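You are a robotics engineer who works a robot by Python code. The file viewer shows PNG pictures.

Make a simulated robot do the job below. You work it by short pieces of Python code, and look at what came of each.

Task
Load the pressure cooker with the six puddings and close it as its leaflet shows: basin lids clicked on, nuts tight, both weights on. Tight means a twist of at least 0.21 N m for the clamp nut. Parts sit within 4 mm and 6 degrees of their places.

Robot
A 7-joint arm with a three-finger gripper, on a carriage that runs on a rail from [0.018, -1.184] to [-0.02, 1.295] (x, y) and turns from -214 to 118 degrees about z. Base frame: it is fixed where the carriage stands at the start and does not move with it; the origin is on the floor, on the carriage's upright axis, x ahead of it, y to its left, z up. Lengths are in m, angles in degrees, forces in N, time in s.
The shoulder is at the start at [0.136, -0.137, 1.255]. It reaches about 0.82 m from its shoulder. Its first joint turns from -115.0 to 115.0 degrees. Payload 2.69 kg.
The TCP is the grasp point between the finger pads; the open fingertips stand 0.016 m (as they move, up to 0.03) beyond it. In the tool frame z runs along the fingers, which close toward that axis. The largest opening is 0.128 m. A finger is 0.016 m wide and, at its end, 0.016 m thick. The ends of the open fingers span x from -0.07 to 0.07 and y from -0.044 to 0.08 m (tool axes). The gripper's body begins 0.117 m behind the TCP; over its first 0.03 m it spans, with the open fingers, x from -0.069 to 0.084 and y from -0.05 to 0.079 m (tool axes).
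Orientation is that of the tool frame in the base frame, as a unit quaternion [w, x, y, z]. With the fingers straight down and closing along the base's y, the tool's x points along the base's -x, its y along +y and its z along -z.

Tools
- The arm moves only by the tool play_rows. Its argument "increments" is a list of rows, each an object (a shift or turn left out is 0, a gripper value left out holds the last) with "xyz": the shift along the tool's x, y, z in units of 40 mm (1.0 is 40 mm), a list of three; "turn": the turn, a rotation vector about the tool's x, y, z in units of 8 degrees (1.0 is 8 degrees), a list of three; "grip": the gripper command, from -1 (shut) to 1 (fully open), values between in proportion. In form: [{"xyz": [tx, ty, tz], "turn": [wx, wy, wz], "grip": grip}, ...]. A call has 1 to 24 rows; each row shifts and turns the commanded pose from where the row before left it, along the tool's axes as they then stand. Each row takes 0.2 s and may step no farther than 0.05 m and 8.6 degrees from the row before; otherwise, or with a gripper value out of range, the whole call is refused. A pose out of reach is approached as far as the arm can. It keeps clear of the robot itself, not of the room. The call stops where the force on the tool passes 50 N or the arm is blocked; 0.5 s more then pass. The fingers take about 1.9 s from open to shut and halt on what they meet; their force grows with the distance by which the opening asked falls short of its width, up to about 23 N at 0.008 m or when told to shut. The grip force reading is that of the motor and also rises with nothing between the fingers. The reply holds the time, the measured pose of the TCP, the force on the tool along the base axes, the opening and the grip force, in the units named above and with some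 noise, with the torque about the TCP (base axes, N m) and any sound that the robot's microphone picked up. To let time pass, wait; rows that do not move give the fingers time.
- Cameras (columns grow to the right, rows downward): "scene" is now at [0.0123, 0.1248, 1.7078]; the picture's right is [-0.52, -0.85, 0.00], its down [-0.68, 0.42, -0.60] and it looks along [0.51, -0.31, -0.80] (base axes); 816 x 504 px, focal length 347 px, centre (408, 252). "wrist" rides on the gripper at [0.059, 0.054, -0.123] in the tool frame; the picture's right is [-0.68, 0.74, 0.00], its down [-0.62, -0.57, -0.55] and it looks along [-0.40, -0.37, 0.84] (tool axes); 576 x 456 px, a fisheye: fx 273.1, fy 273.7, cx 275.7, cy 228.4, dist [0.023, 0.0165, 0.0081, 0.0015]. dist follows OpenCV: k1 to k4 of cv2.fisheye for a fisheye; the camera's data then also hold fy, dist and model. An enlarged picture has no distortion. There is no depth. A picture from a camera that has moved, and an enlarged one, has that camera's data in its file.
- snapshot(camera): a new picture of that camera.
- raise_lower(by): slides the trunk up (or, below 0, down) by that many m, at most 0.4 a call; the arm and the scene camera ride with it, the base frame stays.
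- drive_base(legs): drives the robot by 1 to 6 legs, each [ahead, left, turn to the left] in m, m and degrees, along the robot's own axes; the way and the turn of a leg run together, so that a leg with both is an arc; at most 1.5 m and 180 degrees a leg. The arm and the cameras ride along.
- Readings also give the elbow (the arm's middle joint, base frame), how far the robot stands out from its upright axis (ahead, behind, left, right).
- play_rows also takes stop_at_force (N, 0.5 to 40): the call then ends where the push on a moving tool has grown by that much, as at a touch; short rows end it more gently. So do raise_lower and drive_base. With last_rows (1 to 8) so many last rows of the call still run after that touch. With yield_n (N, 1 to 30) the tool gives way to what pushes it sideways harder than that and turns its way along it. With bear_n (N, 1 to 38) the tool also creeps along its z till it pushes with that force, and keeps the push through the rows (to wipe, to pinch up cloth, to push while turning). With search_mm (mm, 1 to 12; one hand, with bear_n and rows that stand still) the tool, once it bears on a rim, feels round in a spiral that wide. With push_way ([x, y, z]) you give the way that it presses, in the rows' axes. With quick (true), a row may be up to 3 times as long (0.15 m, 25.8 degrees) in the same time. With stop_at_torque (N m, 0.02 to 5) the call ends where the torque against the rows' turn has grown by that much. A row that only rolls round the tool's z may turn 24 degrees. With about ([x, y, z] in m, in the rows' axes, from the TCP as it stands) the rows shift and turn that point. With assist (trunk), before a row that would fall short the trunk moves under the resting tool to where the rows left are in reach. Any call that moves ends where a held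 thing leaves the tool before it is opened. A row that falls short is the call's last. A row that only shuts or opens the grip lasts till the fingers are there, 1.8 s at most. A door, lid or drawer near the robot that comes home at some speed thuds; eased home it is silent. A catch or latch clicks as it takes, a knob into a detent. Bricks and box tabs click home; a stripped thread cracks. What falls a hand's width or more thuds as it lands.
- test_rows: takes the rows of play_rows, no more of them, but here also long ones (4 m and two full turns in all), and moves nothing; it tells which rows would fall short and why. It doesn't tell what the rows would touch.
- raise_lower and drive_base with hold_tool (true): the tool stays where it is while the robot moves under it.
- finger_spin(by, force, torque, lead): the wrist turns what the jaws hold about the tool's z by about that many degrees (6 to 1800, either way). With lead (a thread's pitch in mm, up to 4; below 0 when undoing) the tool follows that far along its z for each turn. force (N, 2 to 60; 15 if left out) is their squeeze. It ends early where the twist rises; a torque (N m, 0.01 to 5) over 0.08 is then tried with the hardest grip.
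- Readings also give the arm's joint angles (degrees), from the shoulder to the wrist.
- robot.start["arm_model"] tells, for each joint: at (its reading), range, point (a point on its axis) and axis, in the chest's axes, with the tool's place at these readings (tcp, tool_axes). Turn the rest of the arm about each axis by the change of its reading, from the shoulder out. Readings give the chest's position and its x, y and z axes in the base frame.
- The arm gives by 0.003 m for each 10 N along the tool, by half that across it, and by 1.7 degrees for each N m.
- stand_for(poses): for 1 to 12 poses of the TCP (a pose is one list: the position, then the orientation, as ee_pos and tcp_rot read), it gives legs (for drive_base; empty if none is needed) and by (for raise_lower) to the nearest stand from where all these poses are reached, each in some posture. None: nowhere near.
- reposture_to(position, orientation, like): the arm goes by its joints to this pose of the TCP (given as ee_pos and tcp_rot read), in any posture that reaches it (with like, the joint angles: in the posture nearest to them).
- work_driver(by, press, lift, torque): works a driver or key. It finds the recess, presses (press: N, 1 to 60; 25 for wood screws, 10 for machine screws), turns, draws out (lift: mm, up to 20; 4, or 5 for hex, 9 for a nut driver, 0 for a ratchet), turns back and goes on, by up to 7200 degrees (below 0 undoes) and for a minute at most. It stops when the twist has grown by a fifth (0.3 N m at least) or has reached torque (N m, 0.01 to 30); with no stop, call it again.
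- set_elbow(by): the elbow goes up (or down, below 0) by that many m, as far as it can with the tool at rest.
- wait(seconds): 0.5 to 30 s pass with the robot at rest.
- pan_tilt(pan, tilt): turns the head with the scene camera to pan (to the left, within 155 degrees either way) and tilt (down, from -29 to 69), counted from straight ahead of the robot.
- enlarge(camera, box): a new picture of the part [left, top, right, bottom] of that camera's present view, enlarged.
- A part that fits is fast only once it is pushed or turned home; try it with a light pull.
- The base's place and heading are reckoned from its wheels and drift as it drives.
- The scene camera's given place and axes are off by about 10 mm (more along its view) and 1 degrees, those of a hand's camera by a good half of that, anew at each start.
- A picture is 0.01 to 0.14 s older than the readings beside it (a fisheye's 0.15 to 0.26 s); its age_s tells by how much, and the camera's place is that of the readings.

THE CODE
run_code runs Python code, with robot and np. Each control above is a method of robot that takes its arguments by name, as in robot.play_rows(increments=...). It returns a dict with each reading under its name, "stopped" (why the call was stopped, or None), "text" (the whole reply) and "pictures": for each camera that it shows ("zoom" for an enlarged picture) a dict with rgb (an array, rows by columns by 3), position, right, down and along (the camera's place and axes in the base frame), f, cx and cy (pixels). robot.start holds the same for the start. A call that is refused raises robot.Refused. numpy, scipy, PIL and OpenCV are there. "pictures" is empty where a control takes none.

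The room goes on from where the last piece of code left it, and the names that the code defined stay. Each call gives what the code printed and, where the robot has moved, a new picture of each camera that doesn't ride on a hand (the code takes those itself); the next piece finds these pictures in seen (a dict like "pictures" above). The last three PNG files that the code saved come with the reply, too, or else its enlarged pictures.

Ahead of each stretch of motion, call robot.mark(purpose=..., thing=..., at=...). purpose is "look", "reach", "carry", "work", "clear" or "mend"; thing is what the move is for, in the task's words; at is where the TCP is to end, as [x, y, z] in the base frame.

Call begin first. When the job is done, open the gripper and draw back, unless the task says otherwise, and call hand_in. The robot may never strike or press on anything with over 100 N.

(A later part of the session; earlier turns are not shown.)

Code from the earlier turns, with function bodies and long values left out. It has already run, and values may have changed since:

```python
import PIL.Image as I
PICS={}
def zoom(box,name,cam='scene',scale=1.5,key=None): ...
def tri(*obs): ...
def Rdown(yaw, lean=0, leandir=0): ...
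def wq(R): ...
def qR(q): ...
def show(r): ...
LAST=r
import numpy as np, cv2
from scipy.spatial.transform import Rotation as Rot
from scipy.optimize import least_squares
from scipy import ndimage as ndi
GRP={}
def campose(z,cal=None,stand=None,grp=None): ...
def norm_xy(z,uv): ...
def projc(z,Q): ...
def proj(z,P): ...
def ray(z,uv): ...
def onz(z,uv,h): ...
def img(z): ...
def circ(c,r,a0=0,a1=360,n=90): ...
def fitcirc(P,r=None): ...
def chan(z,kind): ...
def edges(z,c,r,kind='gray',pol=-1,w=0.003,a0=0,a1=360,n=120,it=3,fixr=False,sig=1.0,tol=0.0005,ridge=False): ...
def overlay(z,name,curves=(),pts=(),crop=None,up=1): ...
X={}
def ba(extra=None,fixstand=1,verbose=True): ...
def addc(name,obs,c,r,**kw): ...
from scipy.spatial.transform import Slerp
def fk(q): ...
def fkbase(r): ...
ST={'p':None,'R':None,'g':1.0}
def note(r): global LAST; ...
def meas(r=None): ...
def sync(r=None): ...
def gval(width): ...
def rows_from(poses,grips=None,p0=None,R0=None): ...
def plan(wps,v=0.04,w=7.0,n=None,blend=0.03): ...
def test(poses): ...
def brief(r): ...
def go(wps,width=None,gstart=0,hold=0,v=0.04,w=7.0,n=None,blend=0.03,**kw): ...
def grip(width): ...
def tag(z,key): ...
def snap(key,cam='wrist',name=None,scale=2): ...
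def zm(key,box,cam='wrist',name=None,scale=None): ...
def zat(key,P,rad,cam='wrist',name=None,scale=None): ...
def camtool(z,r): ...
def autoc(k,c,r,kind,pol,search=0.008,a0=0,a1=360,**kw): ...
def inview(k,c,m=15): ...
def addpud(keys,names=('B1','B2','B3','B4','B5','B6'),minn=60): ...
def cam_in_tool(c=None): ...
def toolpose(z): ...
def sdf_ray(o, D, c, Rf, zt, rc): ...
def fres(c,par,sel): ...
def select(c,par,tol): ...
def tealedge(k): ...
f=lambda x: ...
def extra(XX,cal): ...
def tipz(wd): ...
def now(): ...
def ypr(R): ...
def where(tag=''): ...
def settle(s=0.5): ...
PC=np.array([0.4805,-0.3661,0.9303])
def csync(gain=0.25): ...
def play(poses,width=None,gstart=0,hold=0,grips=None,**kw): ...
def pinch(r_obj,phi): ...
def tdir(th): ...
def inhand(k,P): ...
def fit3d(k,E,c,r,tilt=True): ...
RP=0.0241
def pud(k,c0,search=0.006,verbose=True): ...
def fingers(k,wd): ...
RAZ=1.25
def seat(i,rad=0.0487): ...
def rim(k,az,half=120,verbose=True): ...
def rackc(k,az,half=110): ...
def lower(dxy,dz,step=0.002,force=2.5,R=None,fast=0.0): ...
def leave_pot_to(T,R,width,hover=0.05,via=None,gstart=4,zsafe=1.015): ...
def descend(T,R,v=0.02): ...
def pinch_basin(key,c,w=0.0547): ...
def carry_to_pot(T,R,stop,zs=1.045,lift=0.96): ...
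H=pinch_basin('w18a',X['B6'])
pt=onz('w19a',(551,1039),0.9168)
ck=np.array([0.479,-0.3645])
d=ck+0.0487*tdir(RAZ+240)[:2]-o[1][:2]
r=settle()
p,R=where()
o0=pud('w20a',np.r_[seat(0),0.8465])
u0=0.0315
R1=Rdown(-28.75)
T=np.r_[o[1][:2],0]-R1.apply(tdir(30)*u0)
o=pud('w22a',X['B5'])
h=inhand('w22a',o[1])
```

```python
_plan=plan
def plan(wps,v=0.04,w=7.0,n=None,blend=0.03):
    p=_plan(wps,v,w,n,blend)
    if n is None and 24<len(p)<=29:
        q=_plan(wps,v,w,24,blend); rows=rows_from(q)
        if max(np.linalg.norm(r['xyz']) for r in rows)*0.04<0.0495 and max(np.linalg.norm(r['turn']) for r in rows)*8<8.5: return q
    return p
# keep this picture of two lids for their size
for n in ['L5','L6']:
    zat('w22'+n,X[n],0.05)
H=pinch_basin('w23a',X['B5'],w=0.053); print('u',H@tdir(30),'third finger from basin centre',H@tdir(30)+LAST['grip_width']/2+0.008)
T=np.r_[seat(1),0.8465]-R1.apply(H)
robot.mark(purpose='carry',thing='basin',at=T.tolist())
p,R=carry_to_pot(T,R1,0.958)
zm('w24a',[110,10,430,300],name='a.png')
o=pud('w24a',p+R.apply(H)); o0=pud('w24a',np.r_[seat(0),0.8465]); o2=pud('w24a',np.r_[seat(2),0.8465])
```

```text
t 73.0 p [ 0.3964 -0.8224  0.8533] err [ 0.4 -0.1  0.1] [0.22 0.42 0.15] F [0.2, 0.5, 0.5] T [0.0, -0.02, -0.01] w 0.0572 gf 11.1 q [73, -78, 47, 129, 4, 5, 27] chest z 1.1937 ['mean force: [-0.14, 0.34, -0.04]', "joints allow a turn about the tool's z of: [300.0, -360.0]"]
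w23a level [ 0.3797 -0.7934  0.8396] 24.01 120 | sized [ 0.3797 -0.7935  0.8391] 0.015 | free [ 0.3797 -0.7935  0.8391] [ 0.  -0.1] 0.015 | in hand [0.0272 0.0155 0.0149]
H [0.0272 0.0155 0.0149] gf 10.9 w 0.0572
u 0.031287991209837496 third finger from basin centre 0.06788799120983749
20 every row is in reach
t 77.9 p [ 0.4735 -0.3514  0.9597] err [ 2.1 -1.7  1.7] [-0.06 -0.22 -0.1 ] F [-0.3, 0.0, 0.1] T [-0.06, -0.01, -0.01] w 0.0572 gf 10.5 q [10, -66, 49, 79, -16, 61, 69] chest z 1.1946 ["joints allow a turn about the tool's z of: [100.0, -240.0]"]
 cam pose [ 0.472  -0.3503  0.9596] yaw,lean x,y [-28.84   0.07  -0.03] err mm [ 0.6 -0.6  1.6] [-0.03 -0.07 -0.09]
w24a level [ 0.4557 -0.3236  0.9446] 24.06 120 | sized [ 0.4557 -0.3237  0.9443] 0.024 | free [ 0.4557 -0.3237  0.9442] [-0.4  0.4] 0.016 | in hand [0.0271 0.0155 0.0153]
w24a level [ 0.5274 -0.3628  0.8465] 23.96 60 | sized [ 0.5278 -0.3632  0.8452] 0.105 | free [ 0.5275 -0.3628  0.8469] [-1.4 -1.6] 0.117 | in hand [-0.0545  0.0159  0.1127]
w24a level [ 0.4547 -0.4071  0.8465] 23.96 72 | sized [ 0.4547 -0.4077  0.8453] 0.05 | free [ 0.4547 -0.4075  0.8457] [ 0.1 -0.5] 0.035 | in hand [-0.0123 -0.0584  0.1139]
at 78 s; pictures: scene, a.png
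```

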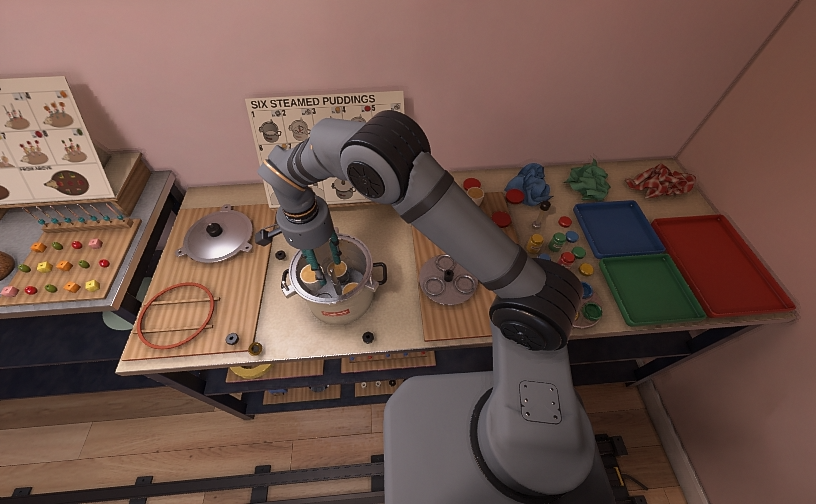

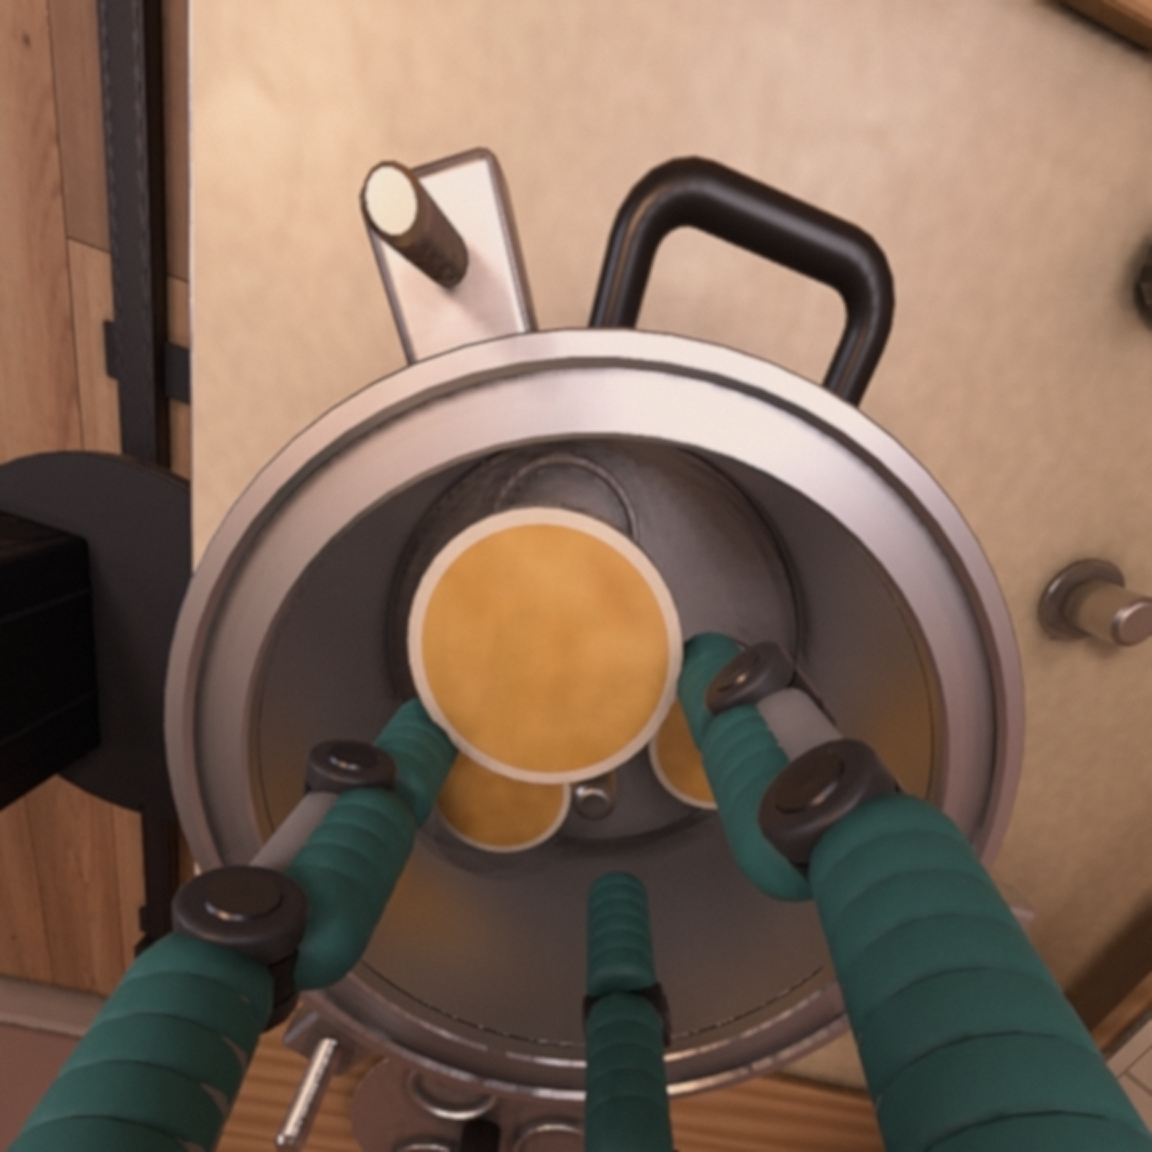

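```python
print('post',onz('w24a',(594,800),0.9168)); print(rim('w24a',110,110))
RK=np.array([0.479,-0.3645])
csync(); T=np.r_[seat(1,0.0478),0.8465]-R1.apply(H)
r=go([(np.r_[T[:2],0.94],R1),(T+[0,0,0.032],R1)],v=0.02,blend=0.01); settle(); p,R=where()
zm('w25a',[110,10,430,300],name='a.png')
o=pud('w25a',p+R.apply(H)); o0=pud('w25a',np.r_[seat(0),0.8465]); o2=pud('w25a',np.r_[seat(2),0.8465])
```

```text
post [ 0.4788 -0.364   0.9168]
w24a rim [ 0.4801 -0.3663  0.9303] 85.82 151 sized [ 0.48   -0.3657  0.9313] 0.031
[-0.0005  0.0004  0.001 ]
t 79.8 p [ 0.4715 -0.3514  0.8925] err [ 0.9 -1.1 -0.9] [ 0.08 -0.14 -0.1 ] F [0.1, 0.0, -1.3] T [-0.04, -0.02, 0.02] w 0.0572 gf 11.1 q [11, -68, 58, 79, -13, 50, 72] chest z 1.1946 ["joints allow a turn about the tool's z of: [100.0, -240.0]"]
 cam pose [ 0.4712 -0.3496  0.8924] yaw,lean x,y [-28.85   0.11   0.04] err mm [ 0.7  0.7 -1.1] [ 0.04 -0.11 -0.1 ]
w25a level [ 0.455  -0.3228  0.8774] 24.06 120 | sized [ 0.455  -0.3228  0.8772] 0.03 | free [ 0.455  -0.3229  0.8771] [-0.4  0.3] 0.029 | in hand [0.0272 0.0155 0.0153]
w25a level [ 0.5284 -0.3612  0.8465] 24.04 58 | sized [ 0.5287 -0.3614  0.846 ] 0.047 | free [ 0.5285 -0.3612  0.8465] [ 0.1 -0.6] 0.05 | in hand [-0.0557  0.0174  0.046 ]
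w25a level [ 0.4562 -0.4053  0.8465] 23.85 107 | sized [ 0.4563 -0.4065  0.8448] 0.024 | free [ 0.4563 -0.4065  0.8448] [ 0.1 -0. ] 0.026 | in hand [-0.0143 -0.0572  0.0475]
at 80 s; pictures: scene, a.png
```

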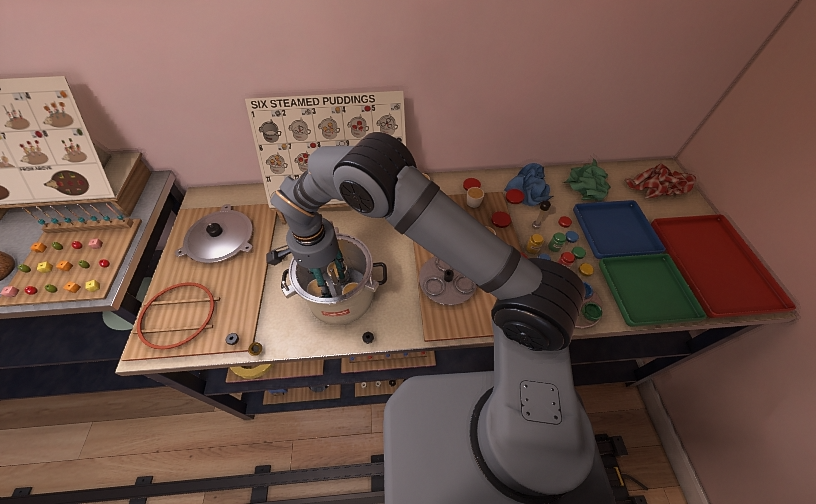

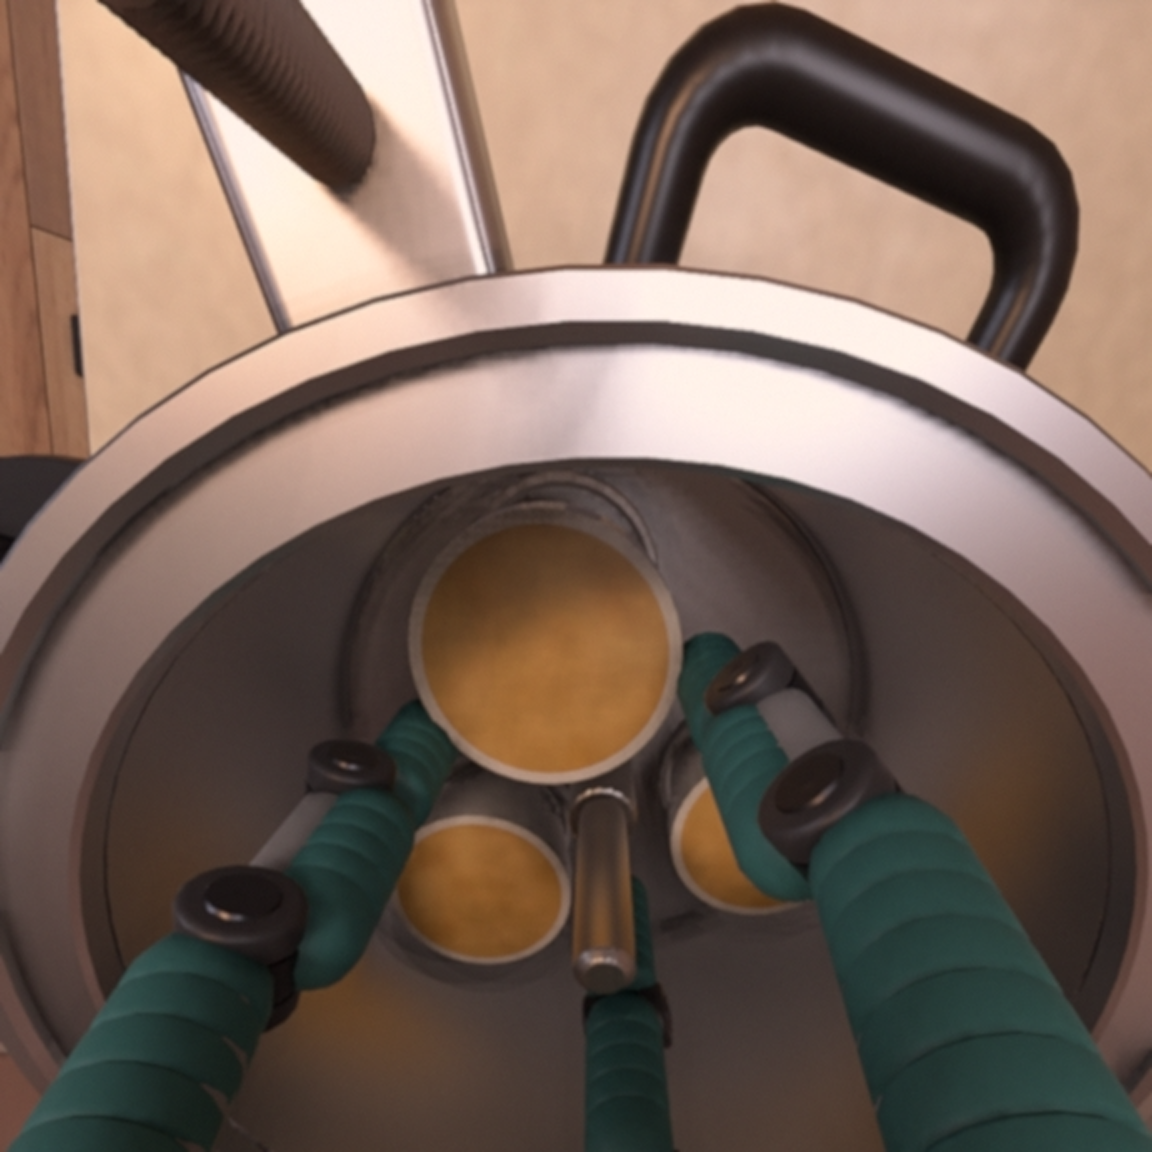

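```python
print('post',onz('w25a',(604,974),0.9168))
csync()
r=lower([0.0004,0.0],0.036,fast=0.02,force=2)
r=settle(); brief(r); p,R=where()
zm('w26a',[110,10,430,300],name='a.png')
o=pud('w26a',p+R.apply(H)); o0=pud('w26a',np.r_[seat(0),0.8465]); o2=pud('w26a',np.r_[seat(2),0.8465])
```

```text
post [ 0.4803 -0.3635  0.9168]
t 83.1 p [ 0.4719 -0.3518  0.8619] err [ 0.3 -2.2  5.5] [ 0.07 -0.11 -0.07] F [-0.1, 0.5, -0.5] T [0.0, -0.01, 0.03] w 0.057 gf 8.7 q [11, -68, 62, 78, -12, 46, 73] chest z 1.1946 ["joints allow a turn about the tool's z of: [100.0, -240.0]", "stopped in row 11: the force on the tool changed by as much as was asked; the commanded pose now lies on the row's line, as far along as the tool got"]
STOPPED stopped in row 11: the force on the tool changed by as much as was asked; the commanded pose now lies on the row's line, as far along as the tool got
t 83.6 p [ 0.4719 -0.3518  0.8618] err [ 1.  -1.9 -0.5] [ 0.04 -0.09 -0.08] F [-0.4, 0.4, -0.4] T [0.01, 0.0, 0.03] w 0.057 gf 8.5 q [11, -68, 62, 78, -12, 46, 73] chest z 1.1946 ['mean force: [0.22, -0.16, 0.06]']
 cam pose [ 0.4708 -0.35    0.8623] yaw,lean x,y [-28.78   0.07   0.08] err mm [-0.  -0.1 -0. ] [ 0.04 -0.02 -0.01]
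w26a level [ 0.4544 -0.3226  0.8474] 24.03 120 | sized [ 0.4544 -0.3228  0.847 ] 0.034 | free [ 0.4544 -0.3228  0.8471] [ 0.  -0.3] 0.031 | in hand [0.0275 0.0159 0.0153]
w26a level [ 0.528  -0.3616  0.8465] 24.33 64 | sized [ 0.5271 -0.3607  0.848 ] 0.097 | free [ 0.5263 -0.3594  0.8499] [ 1.4 -0.3] 0.046 | in hand [-0.0532  0.0184  0.0125]
w26a level [ 0.4552 -0.4064  0.8465] 24.11 104 | sized [ 0.4552 -0.4063  0.8465] 0.039 | free [ 0.4552 -0.4063  0.8466] [ 0.1 -0. ] 0.036 | in hand [-0.0134 -0.0569  0.0156]
at 84 s; pictures: scene, a.png
```

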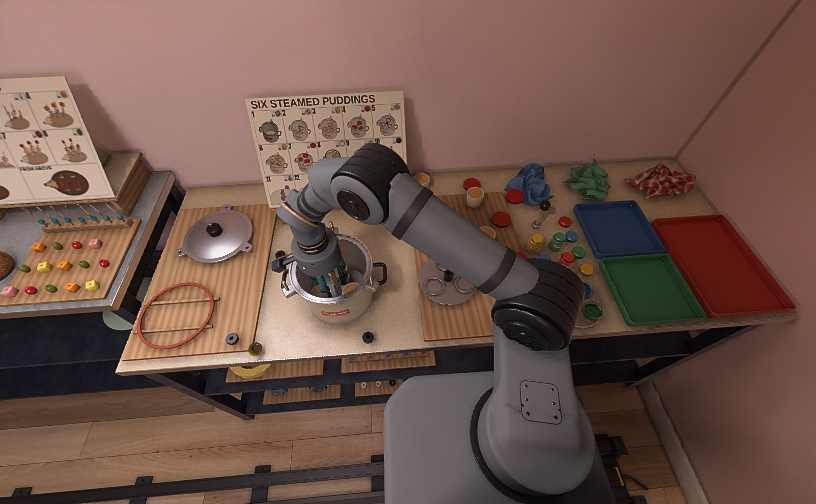

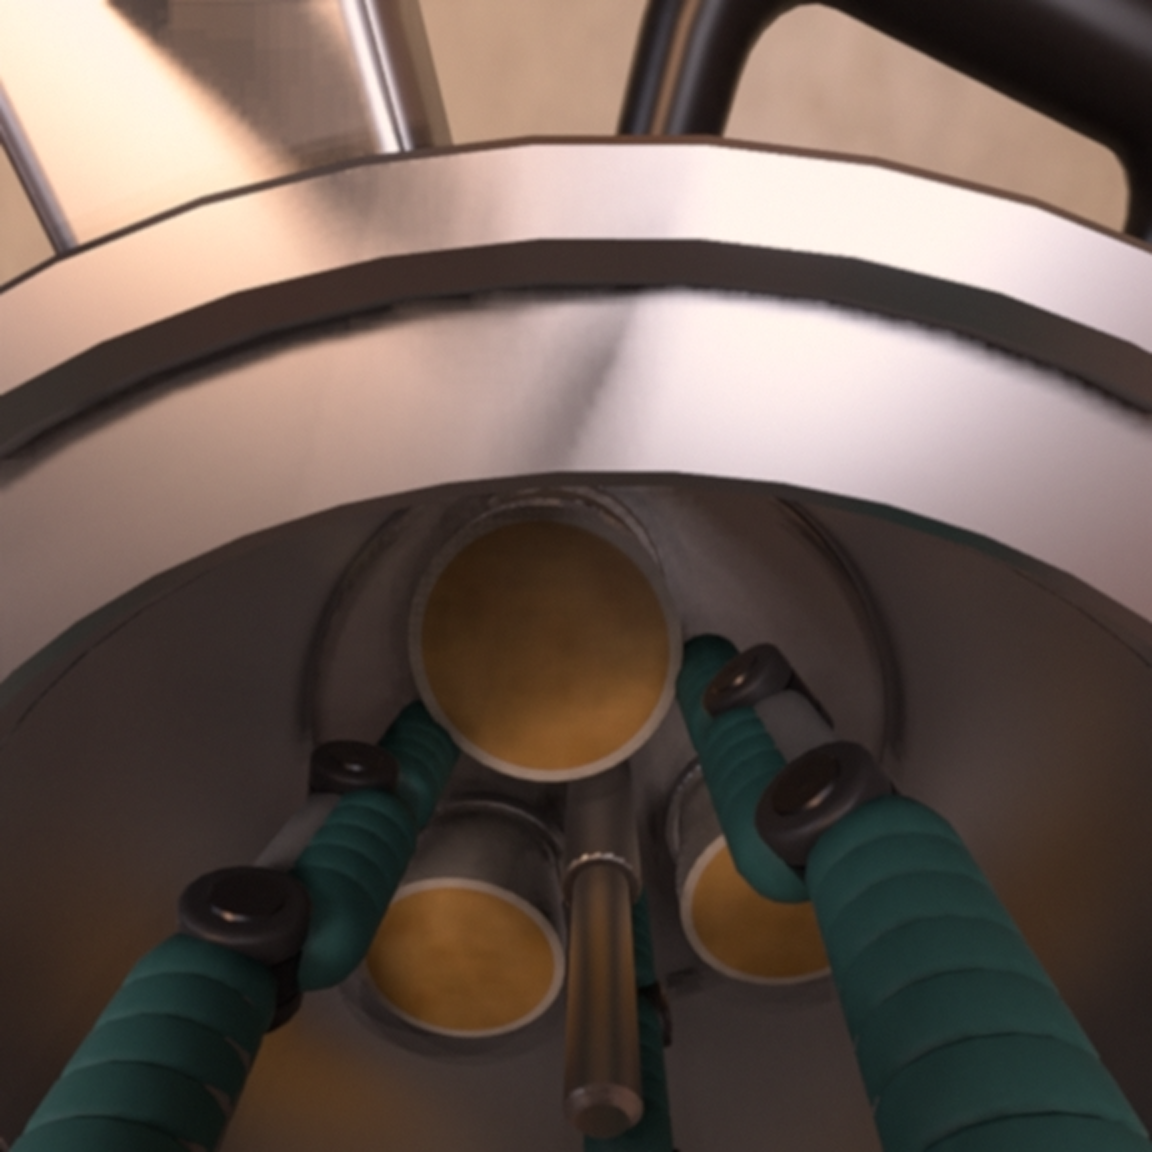

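```python
robot.mark(purpose='clear',thing='basin',at=[0.471,-0.350,1.015])
grip(0.070); settle()
zm('w27a',[110,10,430,300])
for i in range(3): pud('w27a',np.r_[seat(i),0.8465])
def lidsil(k,c,RL=0.030,HL=0.0105,w=0.004,n=160):
    """outline points of a red lid whose top centre is near c"""
    z=PICS[k] if isinstance(k,str) else k
    a=ndi.gaussian_filter(img(z).astype(float),(0.8,0.8,0)); red=(a[...,0]-a[...,1])/(a[...,0]+a[...,1]+8)
    teal=ndi.binary_dilation((a[...,1]>a[...,0]*1.05+1),iterations=6)
    U=np.vstack([proj(z,circ(c,RL,n=180)),proj(z,circ(np.array(c)-[0,0,HL],RL,n=180))]); hull=cv2.convexHull(U.astype(np.float32))[:,0].astype(float)
    m=hull.mean(0); ang=np.arctan2(*(hull-m).T[::-1]); rad=np.linalg.norm(hull-m,axis=1); A=np.linspace(-np.pi,np.pi,n,endpoint=False); R0=np.interp(A,ang,rad,period=2*np.pi)
    f=np.linspace(1-w/RL,1+w/RL,121); S=m+np.stack([np.cos(A),np.sin(A)],1)[:,None]*(R0[:,None]*f)[...,None]
    ok=(S[...,0].min(1)>1)&(S[...,0].max(1)<a.shape[1]-2)&(S[...,1].min(1)>1)&(S[...,1].max(1)<a.shape[0]-2); S=S[ok]
    V=ndi.map_coordinates(red,[S[...,1],S[...,0]],order=1); out=[]
    for s,v in zip(S,V):
        if v[:6].mean()<0.45 or v[-6:].mean()>0.42: continue
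        g=-np.gradient(ndi.gaussian_filter1d(v,2)); j=g.argmax()
        if j<3 or j>117 or teal[int(s[j,1]),int(s[j,0])]: continue
        # half-way in raw colour, which is not biased by the ratio
        t=(s[-1]-s[0]); t/=np.linalg.norm(t); o=np.linspace(-5,5,41); Q=s[j]+o[:,None]*t
        C=np.stack([ndi.map_coordinates(a[...,i],Q.T[::-1],order=1,mode='nearest') for i in range(3)],1); d=C[:3].mean(0)-C[-3:].mean(0)
        if np.linalg.norm(d)<12: continue
        fr=(((C-C[-3:].mean(0))@d)/(d@d)).clip(0,1).mean(); out.append(s[j]+t*(fr-0.5)*10)
    return np.array(out)
def lidres(z,E,x,RL,HL,ch=0.001):
    p,R=campose(z); D=norm_xy(z,E)@R.T; n=np.array([x[3],x[4],1.]); n/=np.linalg.norm(n); o=[]
    for s,rr in [(0,RL-ch)]+[(s,RL) for s in np.linspace(ch,HL,5)]:
        c=x[:3]-n*s; P=p+D*(((c-p)@n)/(D@n))[:,None]; o.append(np.linalg.norm(P-c,axis=1)-rr)
    return np.min(o,0)
for n,ks in [('L5',['s1b','w2a','w22L5','w22a','w21a']),('L6',['s1h','w2a','w22L6','w21a']),('L4',['s1b','w2a','w2b','s2a'])]:
    Es={k:lidsil(k,X[n][:3]) for k in ks}; print({k:len(E) for k,E in Es.items()}); Es={k:E for k,E in Es.items() if len(E)>40}
    # each picture gets its own small offset
    ks=list(Es)
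    f=lambda x:np.r_[np.concatenate([lidres(PICS[k],Es[k],np.r_[x[:3]+x[5+3*i:8+3*i],0,0],x[3],x[4])/0.0003 for i,k in enumerate(ks)]),x[5:]/0.0007]
    s=least_squares(f,np.r_[X[n][:3],0.03,0.011,np.zeros(3*len(ks))],loss='soft_l1',x_scale=0.001); print(n,s.x[:5],np.median(np.abs(s.fun))*0.3)
overlay('w22L5','a.png',pts=[lidsil('w22L5',X['L5'][:3])]);
```

```text
t 84.4 p [ 0.4719 -0.3518  0.8619] err [ 1.  -1.9 -0.4] [ 0.04 -0.09 -0.08] F [0.3, 0.6, 0.0] T [0.02, 0.01, -0.01] w 0.0704 gf 0.1 q [11, -68, 62, 78, -12, 46, 73] chest z 1.1946 ['mean force: [-0.11, -0.12, -0.15]', "joints allow a turn about the tool's z of: [100.0, -240.0]"]
w27a level [ 0.5279 -0.3618  0.8465] 24.09 78 | sized [ 0.5279 -0.3618  0.8465] 0.036 | free [ 0.5273 -0.361   0.8477] [ 0.7 -0.1] 0.054 | in hand [-0.0549  0.0174  0.0147]
w27a level [ 0.4544 -0.3228  0.8465] 24.18 120 | sized [ 0.4544 -0.3226  0.8469] 0.033 | free [ 0.4544 -0.3226  0.847 ] [ 0.1 -0.2] 0.035 | in hand [0.0276 0.0159 0.0154]
w27a level [ 0.4552 -0.4063  0.8465] 24.1 120 | sized [ 0.4552 -0.4063  0.8465] 0.041 | free [ 0.4552 -0.4062  0.8465] [-0. -0.] 0.037 | in hand [-0.0134 -0.057   0.0157]
{'s1b': 160, 'w2a': 160, 'w22L5': 142, 'w22a': 80, 'w21a': 56}
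L5 [ 0.463  -0.8661  0.8025  0.03    0.0111] 0.09359700611992483
{'s1h': 160, 'w2a': 160, 'w22L6': 140, 'w21a': 97}
L6 [ 0.3807 -0.8678  0.8019  0.0302  0.0101] 0.11358190316542588
{'s1b': 160, 'w2a': 160, 'w2b': 160, 's2a': 160}
L4 [ 0.5491 -0.8765  0.8057  0.0296  0.0117] 0.13086223553405302
at 85 s; pictures: scene, a.png
```

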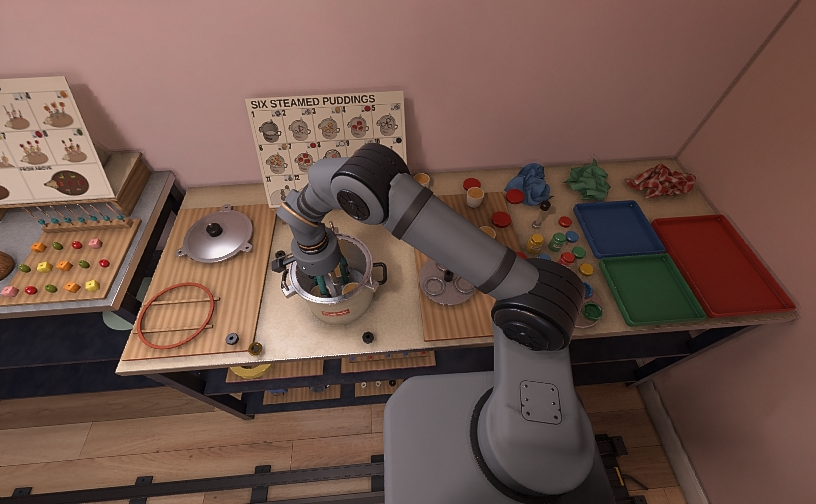

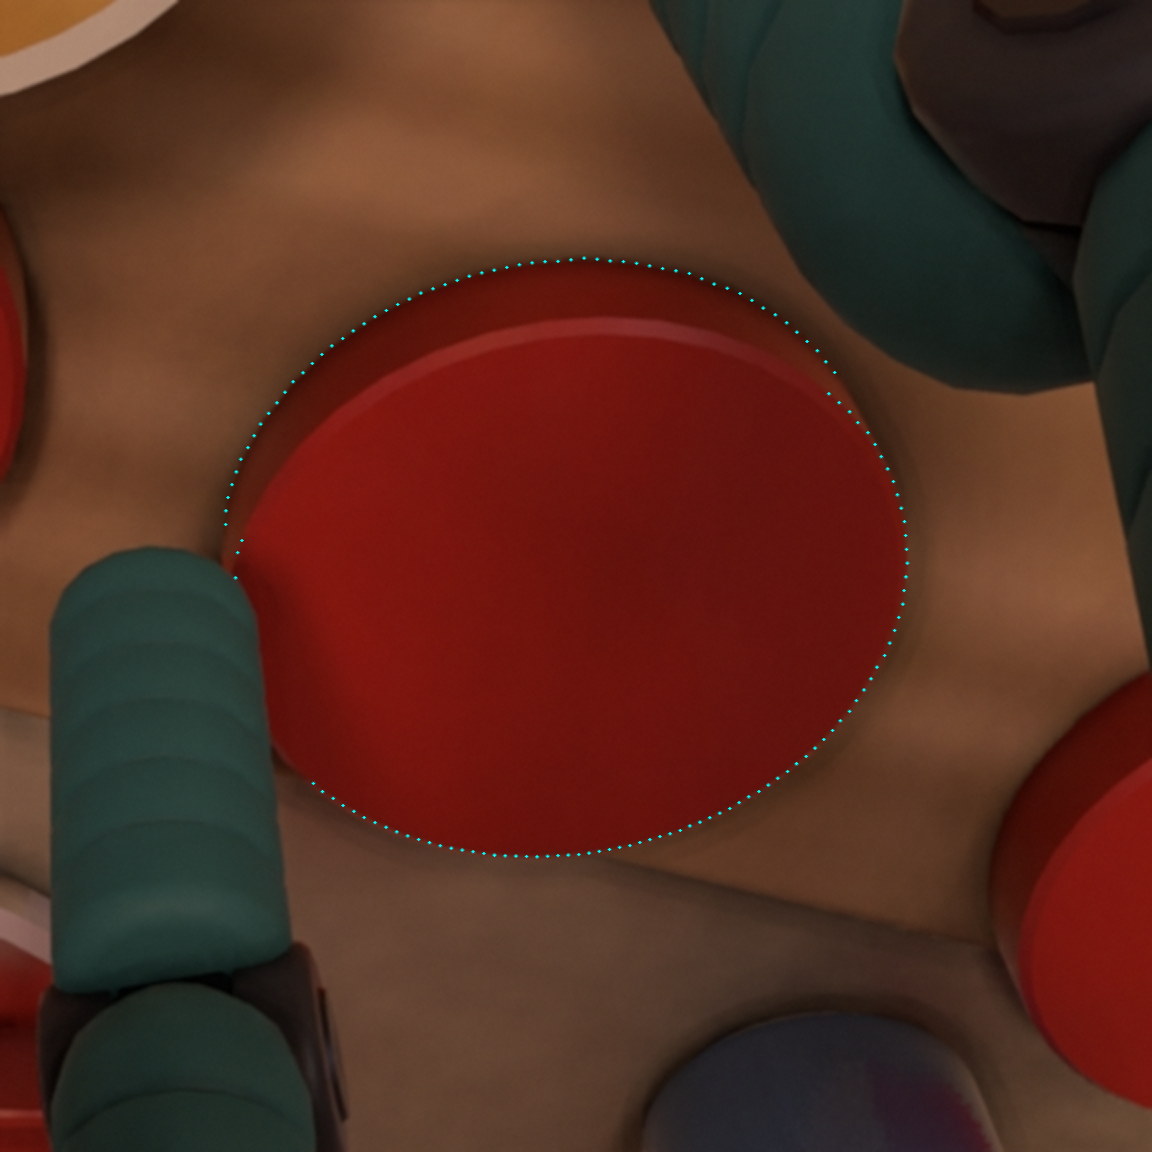

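```python
z=zm('s27a',[440,160,640,345],cam='scene',name='b.png')
# top-down map at table height from the earlier clear view
def ortho(k,h,x0,x1,y0,y1,res=0.0005):
    xs=np.arange(x1,x0,-res); ys=np.arange(y1,y0,-res); Xg,Yg=np.meshgrid(xs,ys,indexing='ij')
    uv=proj(k,np.stack([Xg.ravel(),Yg.ravel(),np.full(Xg.size,h)],1)).astype(np.float32).reshape(*Xg.shape,2)
    a=cv2.remap(img(k),uv[...,0],uv[...,1],cv2.INTER_LINEAR)
    for x in np.arange(np.ceil(x0*20)/20,x1,0.05):
        v=int((x1-x)/res); cv2.line(a,(0,v),(a.shape[1],v),(255,255,255),1); cv2.putText(a,'%.2f'%x,(2,v-3),0,0.45,(255,255,0),1)
    for y in np.arange(np.ceil(y0*20)/20,y1,0.05):
        u=int((y1-y)/res); cv2.line(a,(u,0),(u,a.shape[0]),(255,255,255),1); cv2.putText(a,'%.2f'%y,(u+2,12),0,0.45,(255,255,0),1)
    return a
I.fromarray(ortho('w2',0.79,0.28,0.95,-1.08,-0.55,0.0006)).save('a.png')
for n,a,b in [('salt top',('s1b',(1122,147)),('w2b',(55,175))),('mustard top',('s1a',(1256,690)),('w2b',(68,378)))]:
    print(n,tri(a,b))
```

```text
salt top (array([ 0.5237, -0.9343,  0.8482]), array([0.0007, 0.0007]))
mustard top (array([ 0.6008, -0.9384,  0.834 ]), array([0.0009, 0.0009]))
at 85 s; pictures: b.png, a.png
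```

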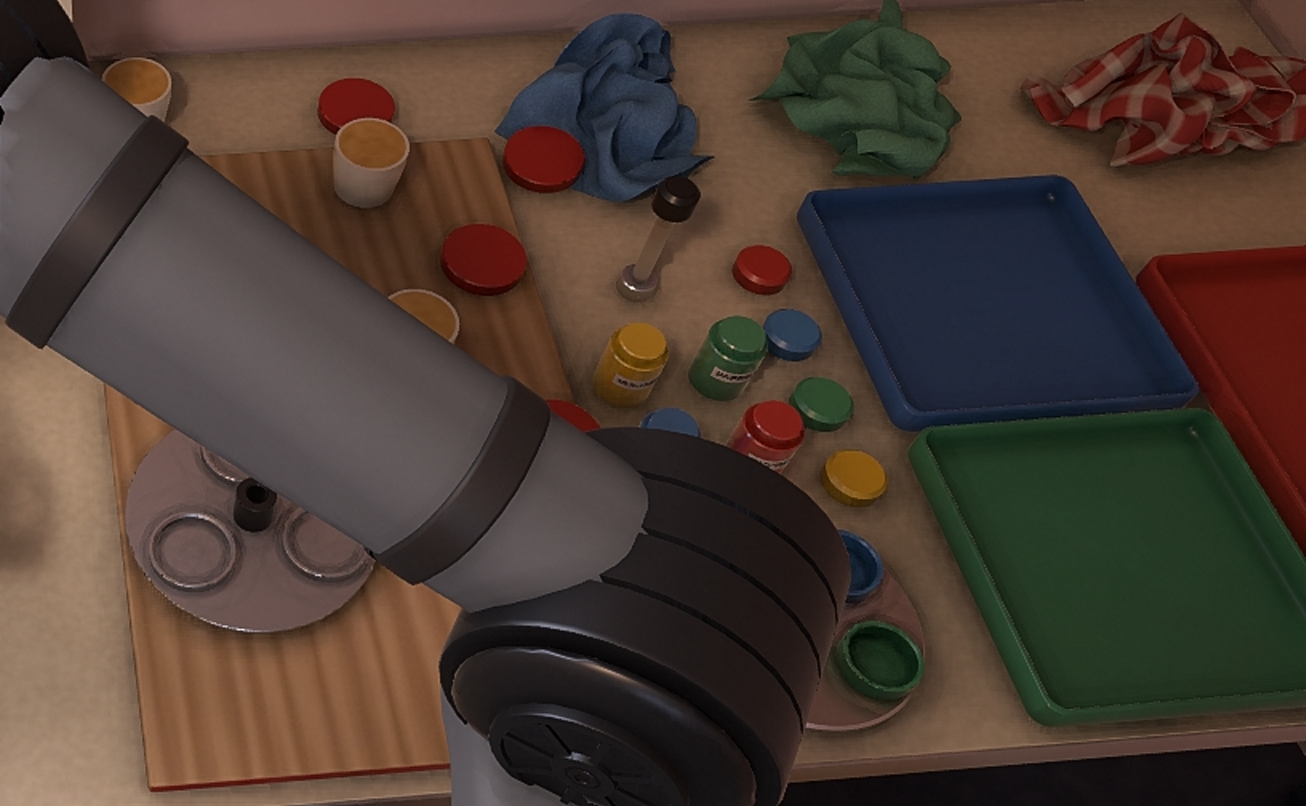

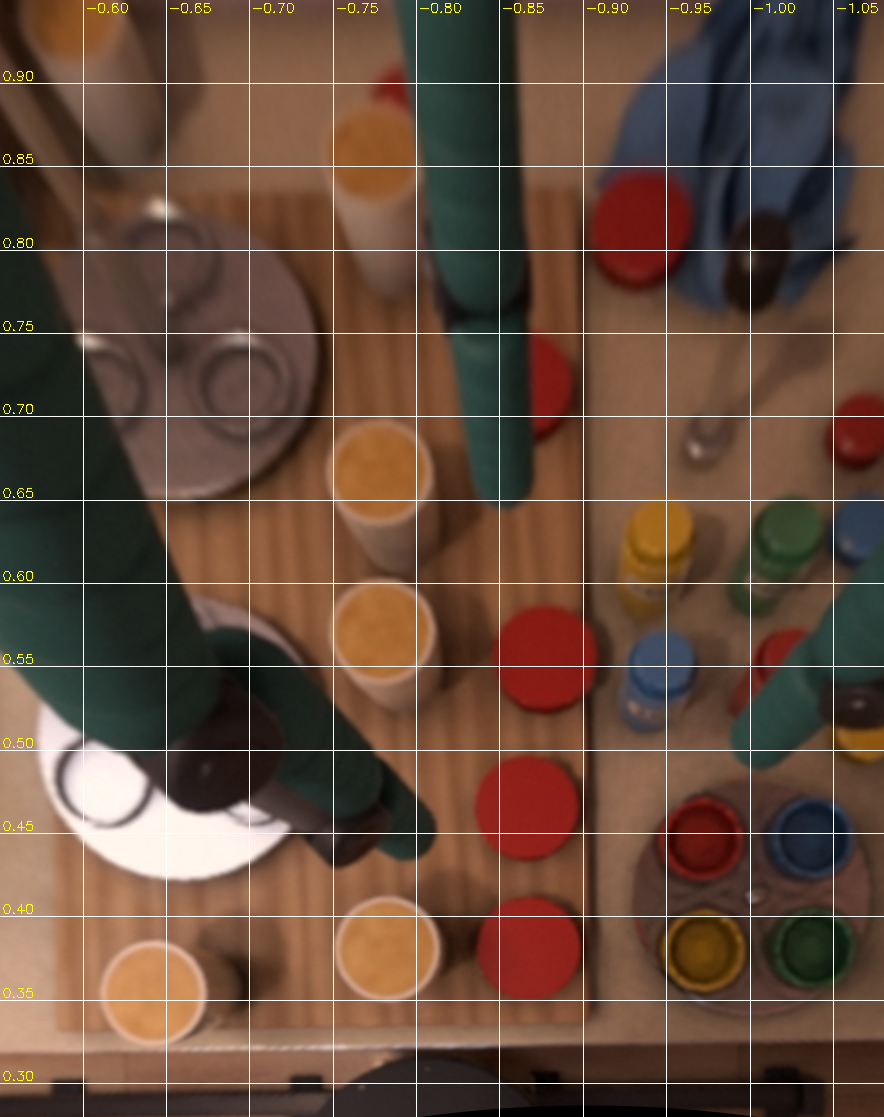

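```python
src4=r'''
RL,HL=0.030,0.011
def lidfit(k,c0,tilt=False,verbose=True,w=0.005,zprior=None):
    z=PICS[k]; x=np.r_[c0[:3],0,0]
    for it in range(3):
        E=lidsil(z,x[:3],w=w if it==0 else 0.0025)
        f=lambda x:np.r_[lidres(z,E,x,RL,HL)/0.0002,x[3:]*(3 if tilt else 1e4),0 if zprior is None else (x[2]-zprior)/0.0001]
        s=least_squares(f,x,loss='cauchy',x_scale=[.001,.001,.001,.02,.02]); x=s.x
    e=np.abs(lidres(z,E,x,RL,HL))
    if verbose: print(k,'lid',x[:3],'tilt',np.degrees(x[3:]).round(1),len(E),'med',round(np.median(e)*1000,3))
    return x[:3],np.degrees(x[3:]),E[e<0.0005]
def inhand(k,P):
    p,Rc=campose(k); o,Rt=cam_in_tool(); return o+Rt@((np.array(P[:3])-p)@Rc)
def pudE(k,c):
    c,r_,E,m,s=autoc(k,c,RP,'orange',-1,search=0.004,tol=0.0004)
    return E if (len(E)>45 and m<0.00015 and abs(r_-RP)<0.0008) else None
def rimE(k,az,half=110):
    try: o=autoc(k,PC,0.0853,'gray',+1,search=0.003,a0=az-half,a1=az+half,n=200,tol=0.0004)
    except Exception: return None
    return o[2] if len(o[2])>60 and abs(o[1]-0.0853)<0.002 else None
def featres(z,kind,c,E):
    if kind=='lid': return lidres(z,E,np.r_[c[:3],0,0],RL,HL)
    if kind=='pt': return (onz(z,E,c[2])-c[:3])[:2]
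    P=onz(z,E,c[2]); return np.hypot(P[:,0]-c[0],P[:,1]-c[1])-(c[3] if len(c)>3 else {'pud':RP,'rim':0.0853}[kind])
def locate(k,obs,verbose=True):
    """obs: (kind, model position, pixels). Shifts this picture's pose group onto the model."""
    z=PICS[k]; g=z['grp']
    def f(x):
        GRP[g]=x; o=[x/np.array([.0012,.0012,.002,.002,.002,.002])]
        for kind,c,E in obs:
            e=featres(z,kind,np.array(c),E); o.append(e/0.00015*(1 if kind=='pt' else np.sqrt(8/len(e)))*(0.4 if kind in('rim','pt') else 1))
        return np.concatenate(o)
    s=least_squares(f,np.zeros(6),x_scale=0.001,loss='soft_l1'); GRP[g]=s.x
    if verbose: print(k,'pose fix',np.degrees(s.x[:3]).round(2),(s.x[3:]*1000).round(1),'res',[(kind,len(E),round(float(np.median(np.abs(featres(z,kind,np.array(c),E))))*1000,2)) for kind,c,E in obs])
    return s.x
'''
open('geo2.py','w').write(src4); exec(src4)
BM=[np.r_[seat(i)+[0.0008,0.0],0.8465] for i in range(3)]
OB={}
for k,ids,az in [('w19a',[0],235),('w20a',[0,2],235),('w24a',[0,2],110),('w25a',[0,2],110),('w27a',[0,1,2],110)]:
    OB[k]=[(i,pudE(k,BM[i])) for i in ids]; OB[k]=[o for o in OB[k] if o[1] is not None]
    if k in('w24a','w25a','w19a'):
        E=rimE(k,az)
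        if E is not None: OB[k].append(('rim',E))
OB['w19a'].append(('post',(551,1039))); OB['w24a'].append(('post',(594,800))); OB['w25a'].append(('post',(604,974)));OB['w27a'].append(('post',(603,1118)))
ks=list(OB)
def f(x,rep=False):
    B=[np.r_[x[2*i:2*i+2],x[6]] for i in range(3)]; post=x[7:10]; o=[]
    for j,k in enumerate(ks):
        g=x[10+6*j:16+6*j]; GRP[PICS[k]['grp']]=g; o.append(g/np.array([.0012,.0012,.002,.0015,.0015,.001]))
        for i,E in OB[k]:
            kind,c=('rim',PC) if i=='rim' else ('pt',post) if i=='post' else ('pud',B[i])
            e=featres(PICS[k],kind,c,E); o.append(e/0.00015*(1 if kind=='pt' else np.sqrt(8/len(e)))*(0.4 if kind!='pud' else 1))
            if rep: print(k,i,len(e),round(np.median(np.abs(e))*1000,3))
    return np.concatenate(o)
s=least_squares(f,np.r_[BM[0][:2],BM[1][:2],BM[2][:2],0.8465,0.479,-0.3645,0.9168,np.zeros(6*len(ks))],x_scale=0.001,loss='soft_l1'); f(s.x,True)
BM=[np.r_[s.x[2*i:2*i+2],s.x[6]] for i in range(3)]; POST=s.x[7:10].copy(); print(BM,POST,[(np.linalg.norm((b-POST)[:2]).round(4),np.degrees(np.arctan2(*(b-POST)[1::-1])).round(1)) for b in BM])
X['L4']=np.array([0.5495,-0.877,0.8028]);X['L5']=np.array([0.463,-0.8661,0.8028]);X['L6']=np.array([0.3807,-0.8678,0.8028])
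UL=0.0265; ZL=0.0193
R1=Rdown(115); T=X['L4']-R1.apply(tdir(30)*UL)+[0,0,ZL]
robot.mark(purpose='reach',thing='basin lid',at=T.tolist())
leave_pot_to(T,R1,0.086,hover=0.06)
settle(); where()
zat('w28a',X['L4'],0.07,name='a.png'); c,_,E=lidfit('w28a',X['L4'])
```

```text
w19a 0 79 0.057
w19a rim 94 0.126
w19a post 2 0.116
w20a 0 83 0.036
w20a 2 120 0.047
w24a 0 54 0.109
w24a 2 68 0.067
w24a rim 151 0.151
w24a post 2 0.448
w25a 0 57 0.056
w25a 2 107 0.059
w25a rim 139 0.032
w25a post 2 0.033
w27a 0 79 0.041
w27a 1 120 0.05
w27a 2 120 0.042
w27a post 2 0.202
[array([ 0.5279, -0.3628,  0.8458]), array([ 0.4545, -0.3238,  0.8458]), array([ 0.4553, -0.4073,  0.8458])] [ 0.4793 -0.3642  0.9177] [(np.float64(0.0487), np.float64(1.7)), (np.float64(0.0475), np.float64(121.5)), (np.float64(0.0493), np.float64(-119.2))]
24 every row is in reach
t 90.2 p [ 0.5539 -0.8517  0.8804] err [ 2.1 -1.1 -1.7] [0.34 0.32 0.07] F [-0.4, -0.6, -0.3] T [-0.03, 0.0, 0.01] w 0.0864 gf 0.0 q [55, -51, 52, 97, -9, 36, -129] chest z 1.1951 ["joints allow a turn about the tool's z of: [300.0, -40.0]"]
 cam pose [ 0.5537 -0.8495  0.8818] yaw,lean x,y [-244.99   -0.34    0.19] err mm [ 1.9  1.1 -0.3] [0.19 0.34 0.01]
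w28a lid [ 0.5495 -0.8758  0.8037] tilt [-0. -0.] 160 med 0.095
at 91 s; pictures: scene, a.png
```

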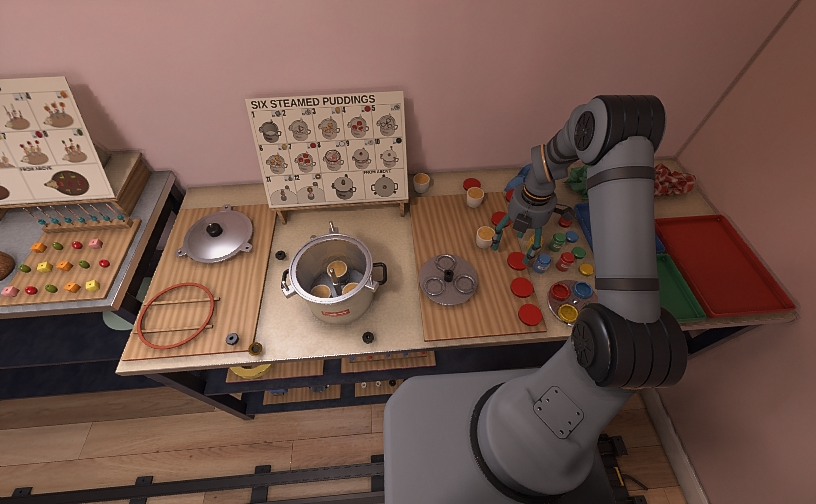

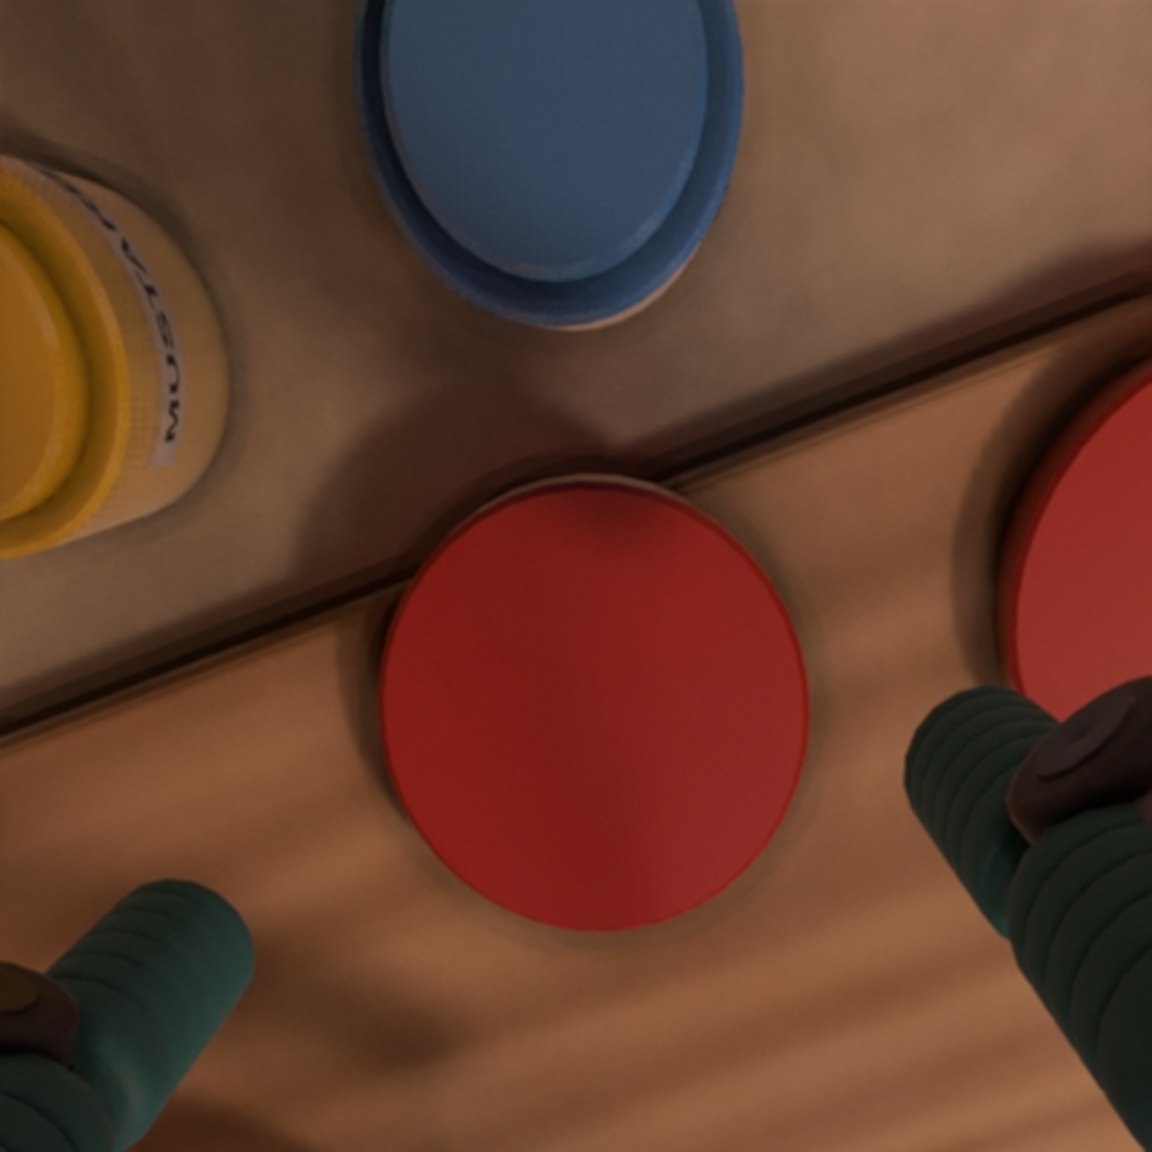

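```python
T=np.r_[c[:2],0.8033]-R1.apply(tdir(30)*UL)+[0,0,ZL]
descend(T,R1); settle(); brief(LAST); where()
zat('w29a',X['L4'],0.07,name='a.png'); c,t,E=lidfit('w29a',X['L4']); h=inhand('w29a',c); print('u,v,z',h@tdir(30),h@tdir(120),h[2])
```

```text
t 92.0 p [ 0.5528 -0.8516  0.821 ] err [ 1.  -2.2 -1.6] [-0.35  0.09  0.  ] F [0.0, 0.3, -0.2] T [0.0, 0.03, -0.02] w 0.0864 gf 0.0 q [58, -55, 62, 93, -8, 28, -125] chest z 1.1974 ["joints allow a turn about the tool's z of: [300.0, -40.0]"]
t 92.5 p [ 0.5526 -0.8517  0.8215] err [ 0.8 -2.3 -1.1] [-0.25  0.03  0.  ] F [-0.2, -0.2, 0.1] T [0.01, -0.01, -0.02] w 0.0864 gf 0.0 q [58, -55, 62, 93, -8, 28, -125] chest z 1.1974 ['mean force: [0.17, -0.11, 0.08]']
 cam pose [ 0.5506 -0.8517  0.8214] yaw,lean x,y [-245.2    -0.01   -0.24] err mm [-1.2 -2.3 -1.2] [-0.24  0.01 -0.2 ]
w29a lid [ 0.5499 -0.8766  0.8025] tilt [-0.  0.] 157 med 0.099
u,v,z 0.024815818415759403 -0.0015139589851180695 0.018937817266210938
at 93 s; pictures: scene, a.png
```

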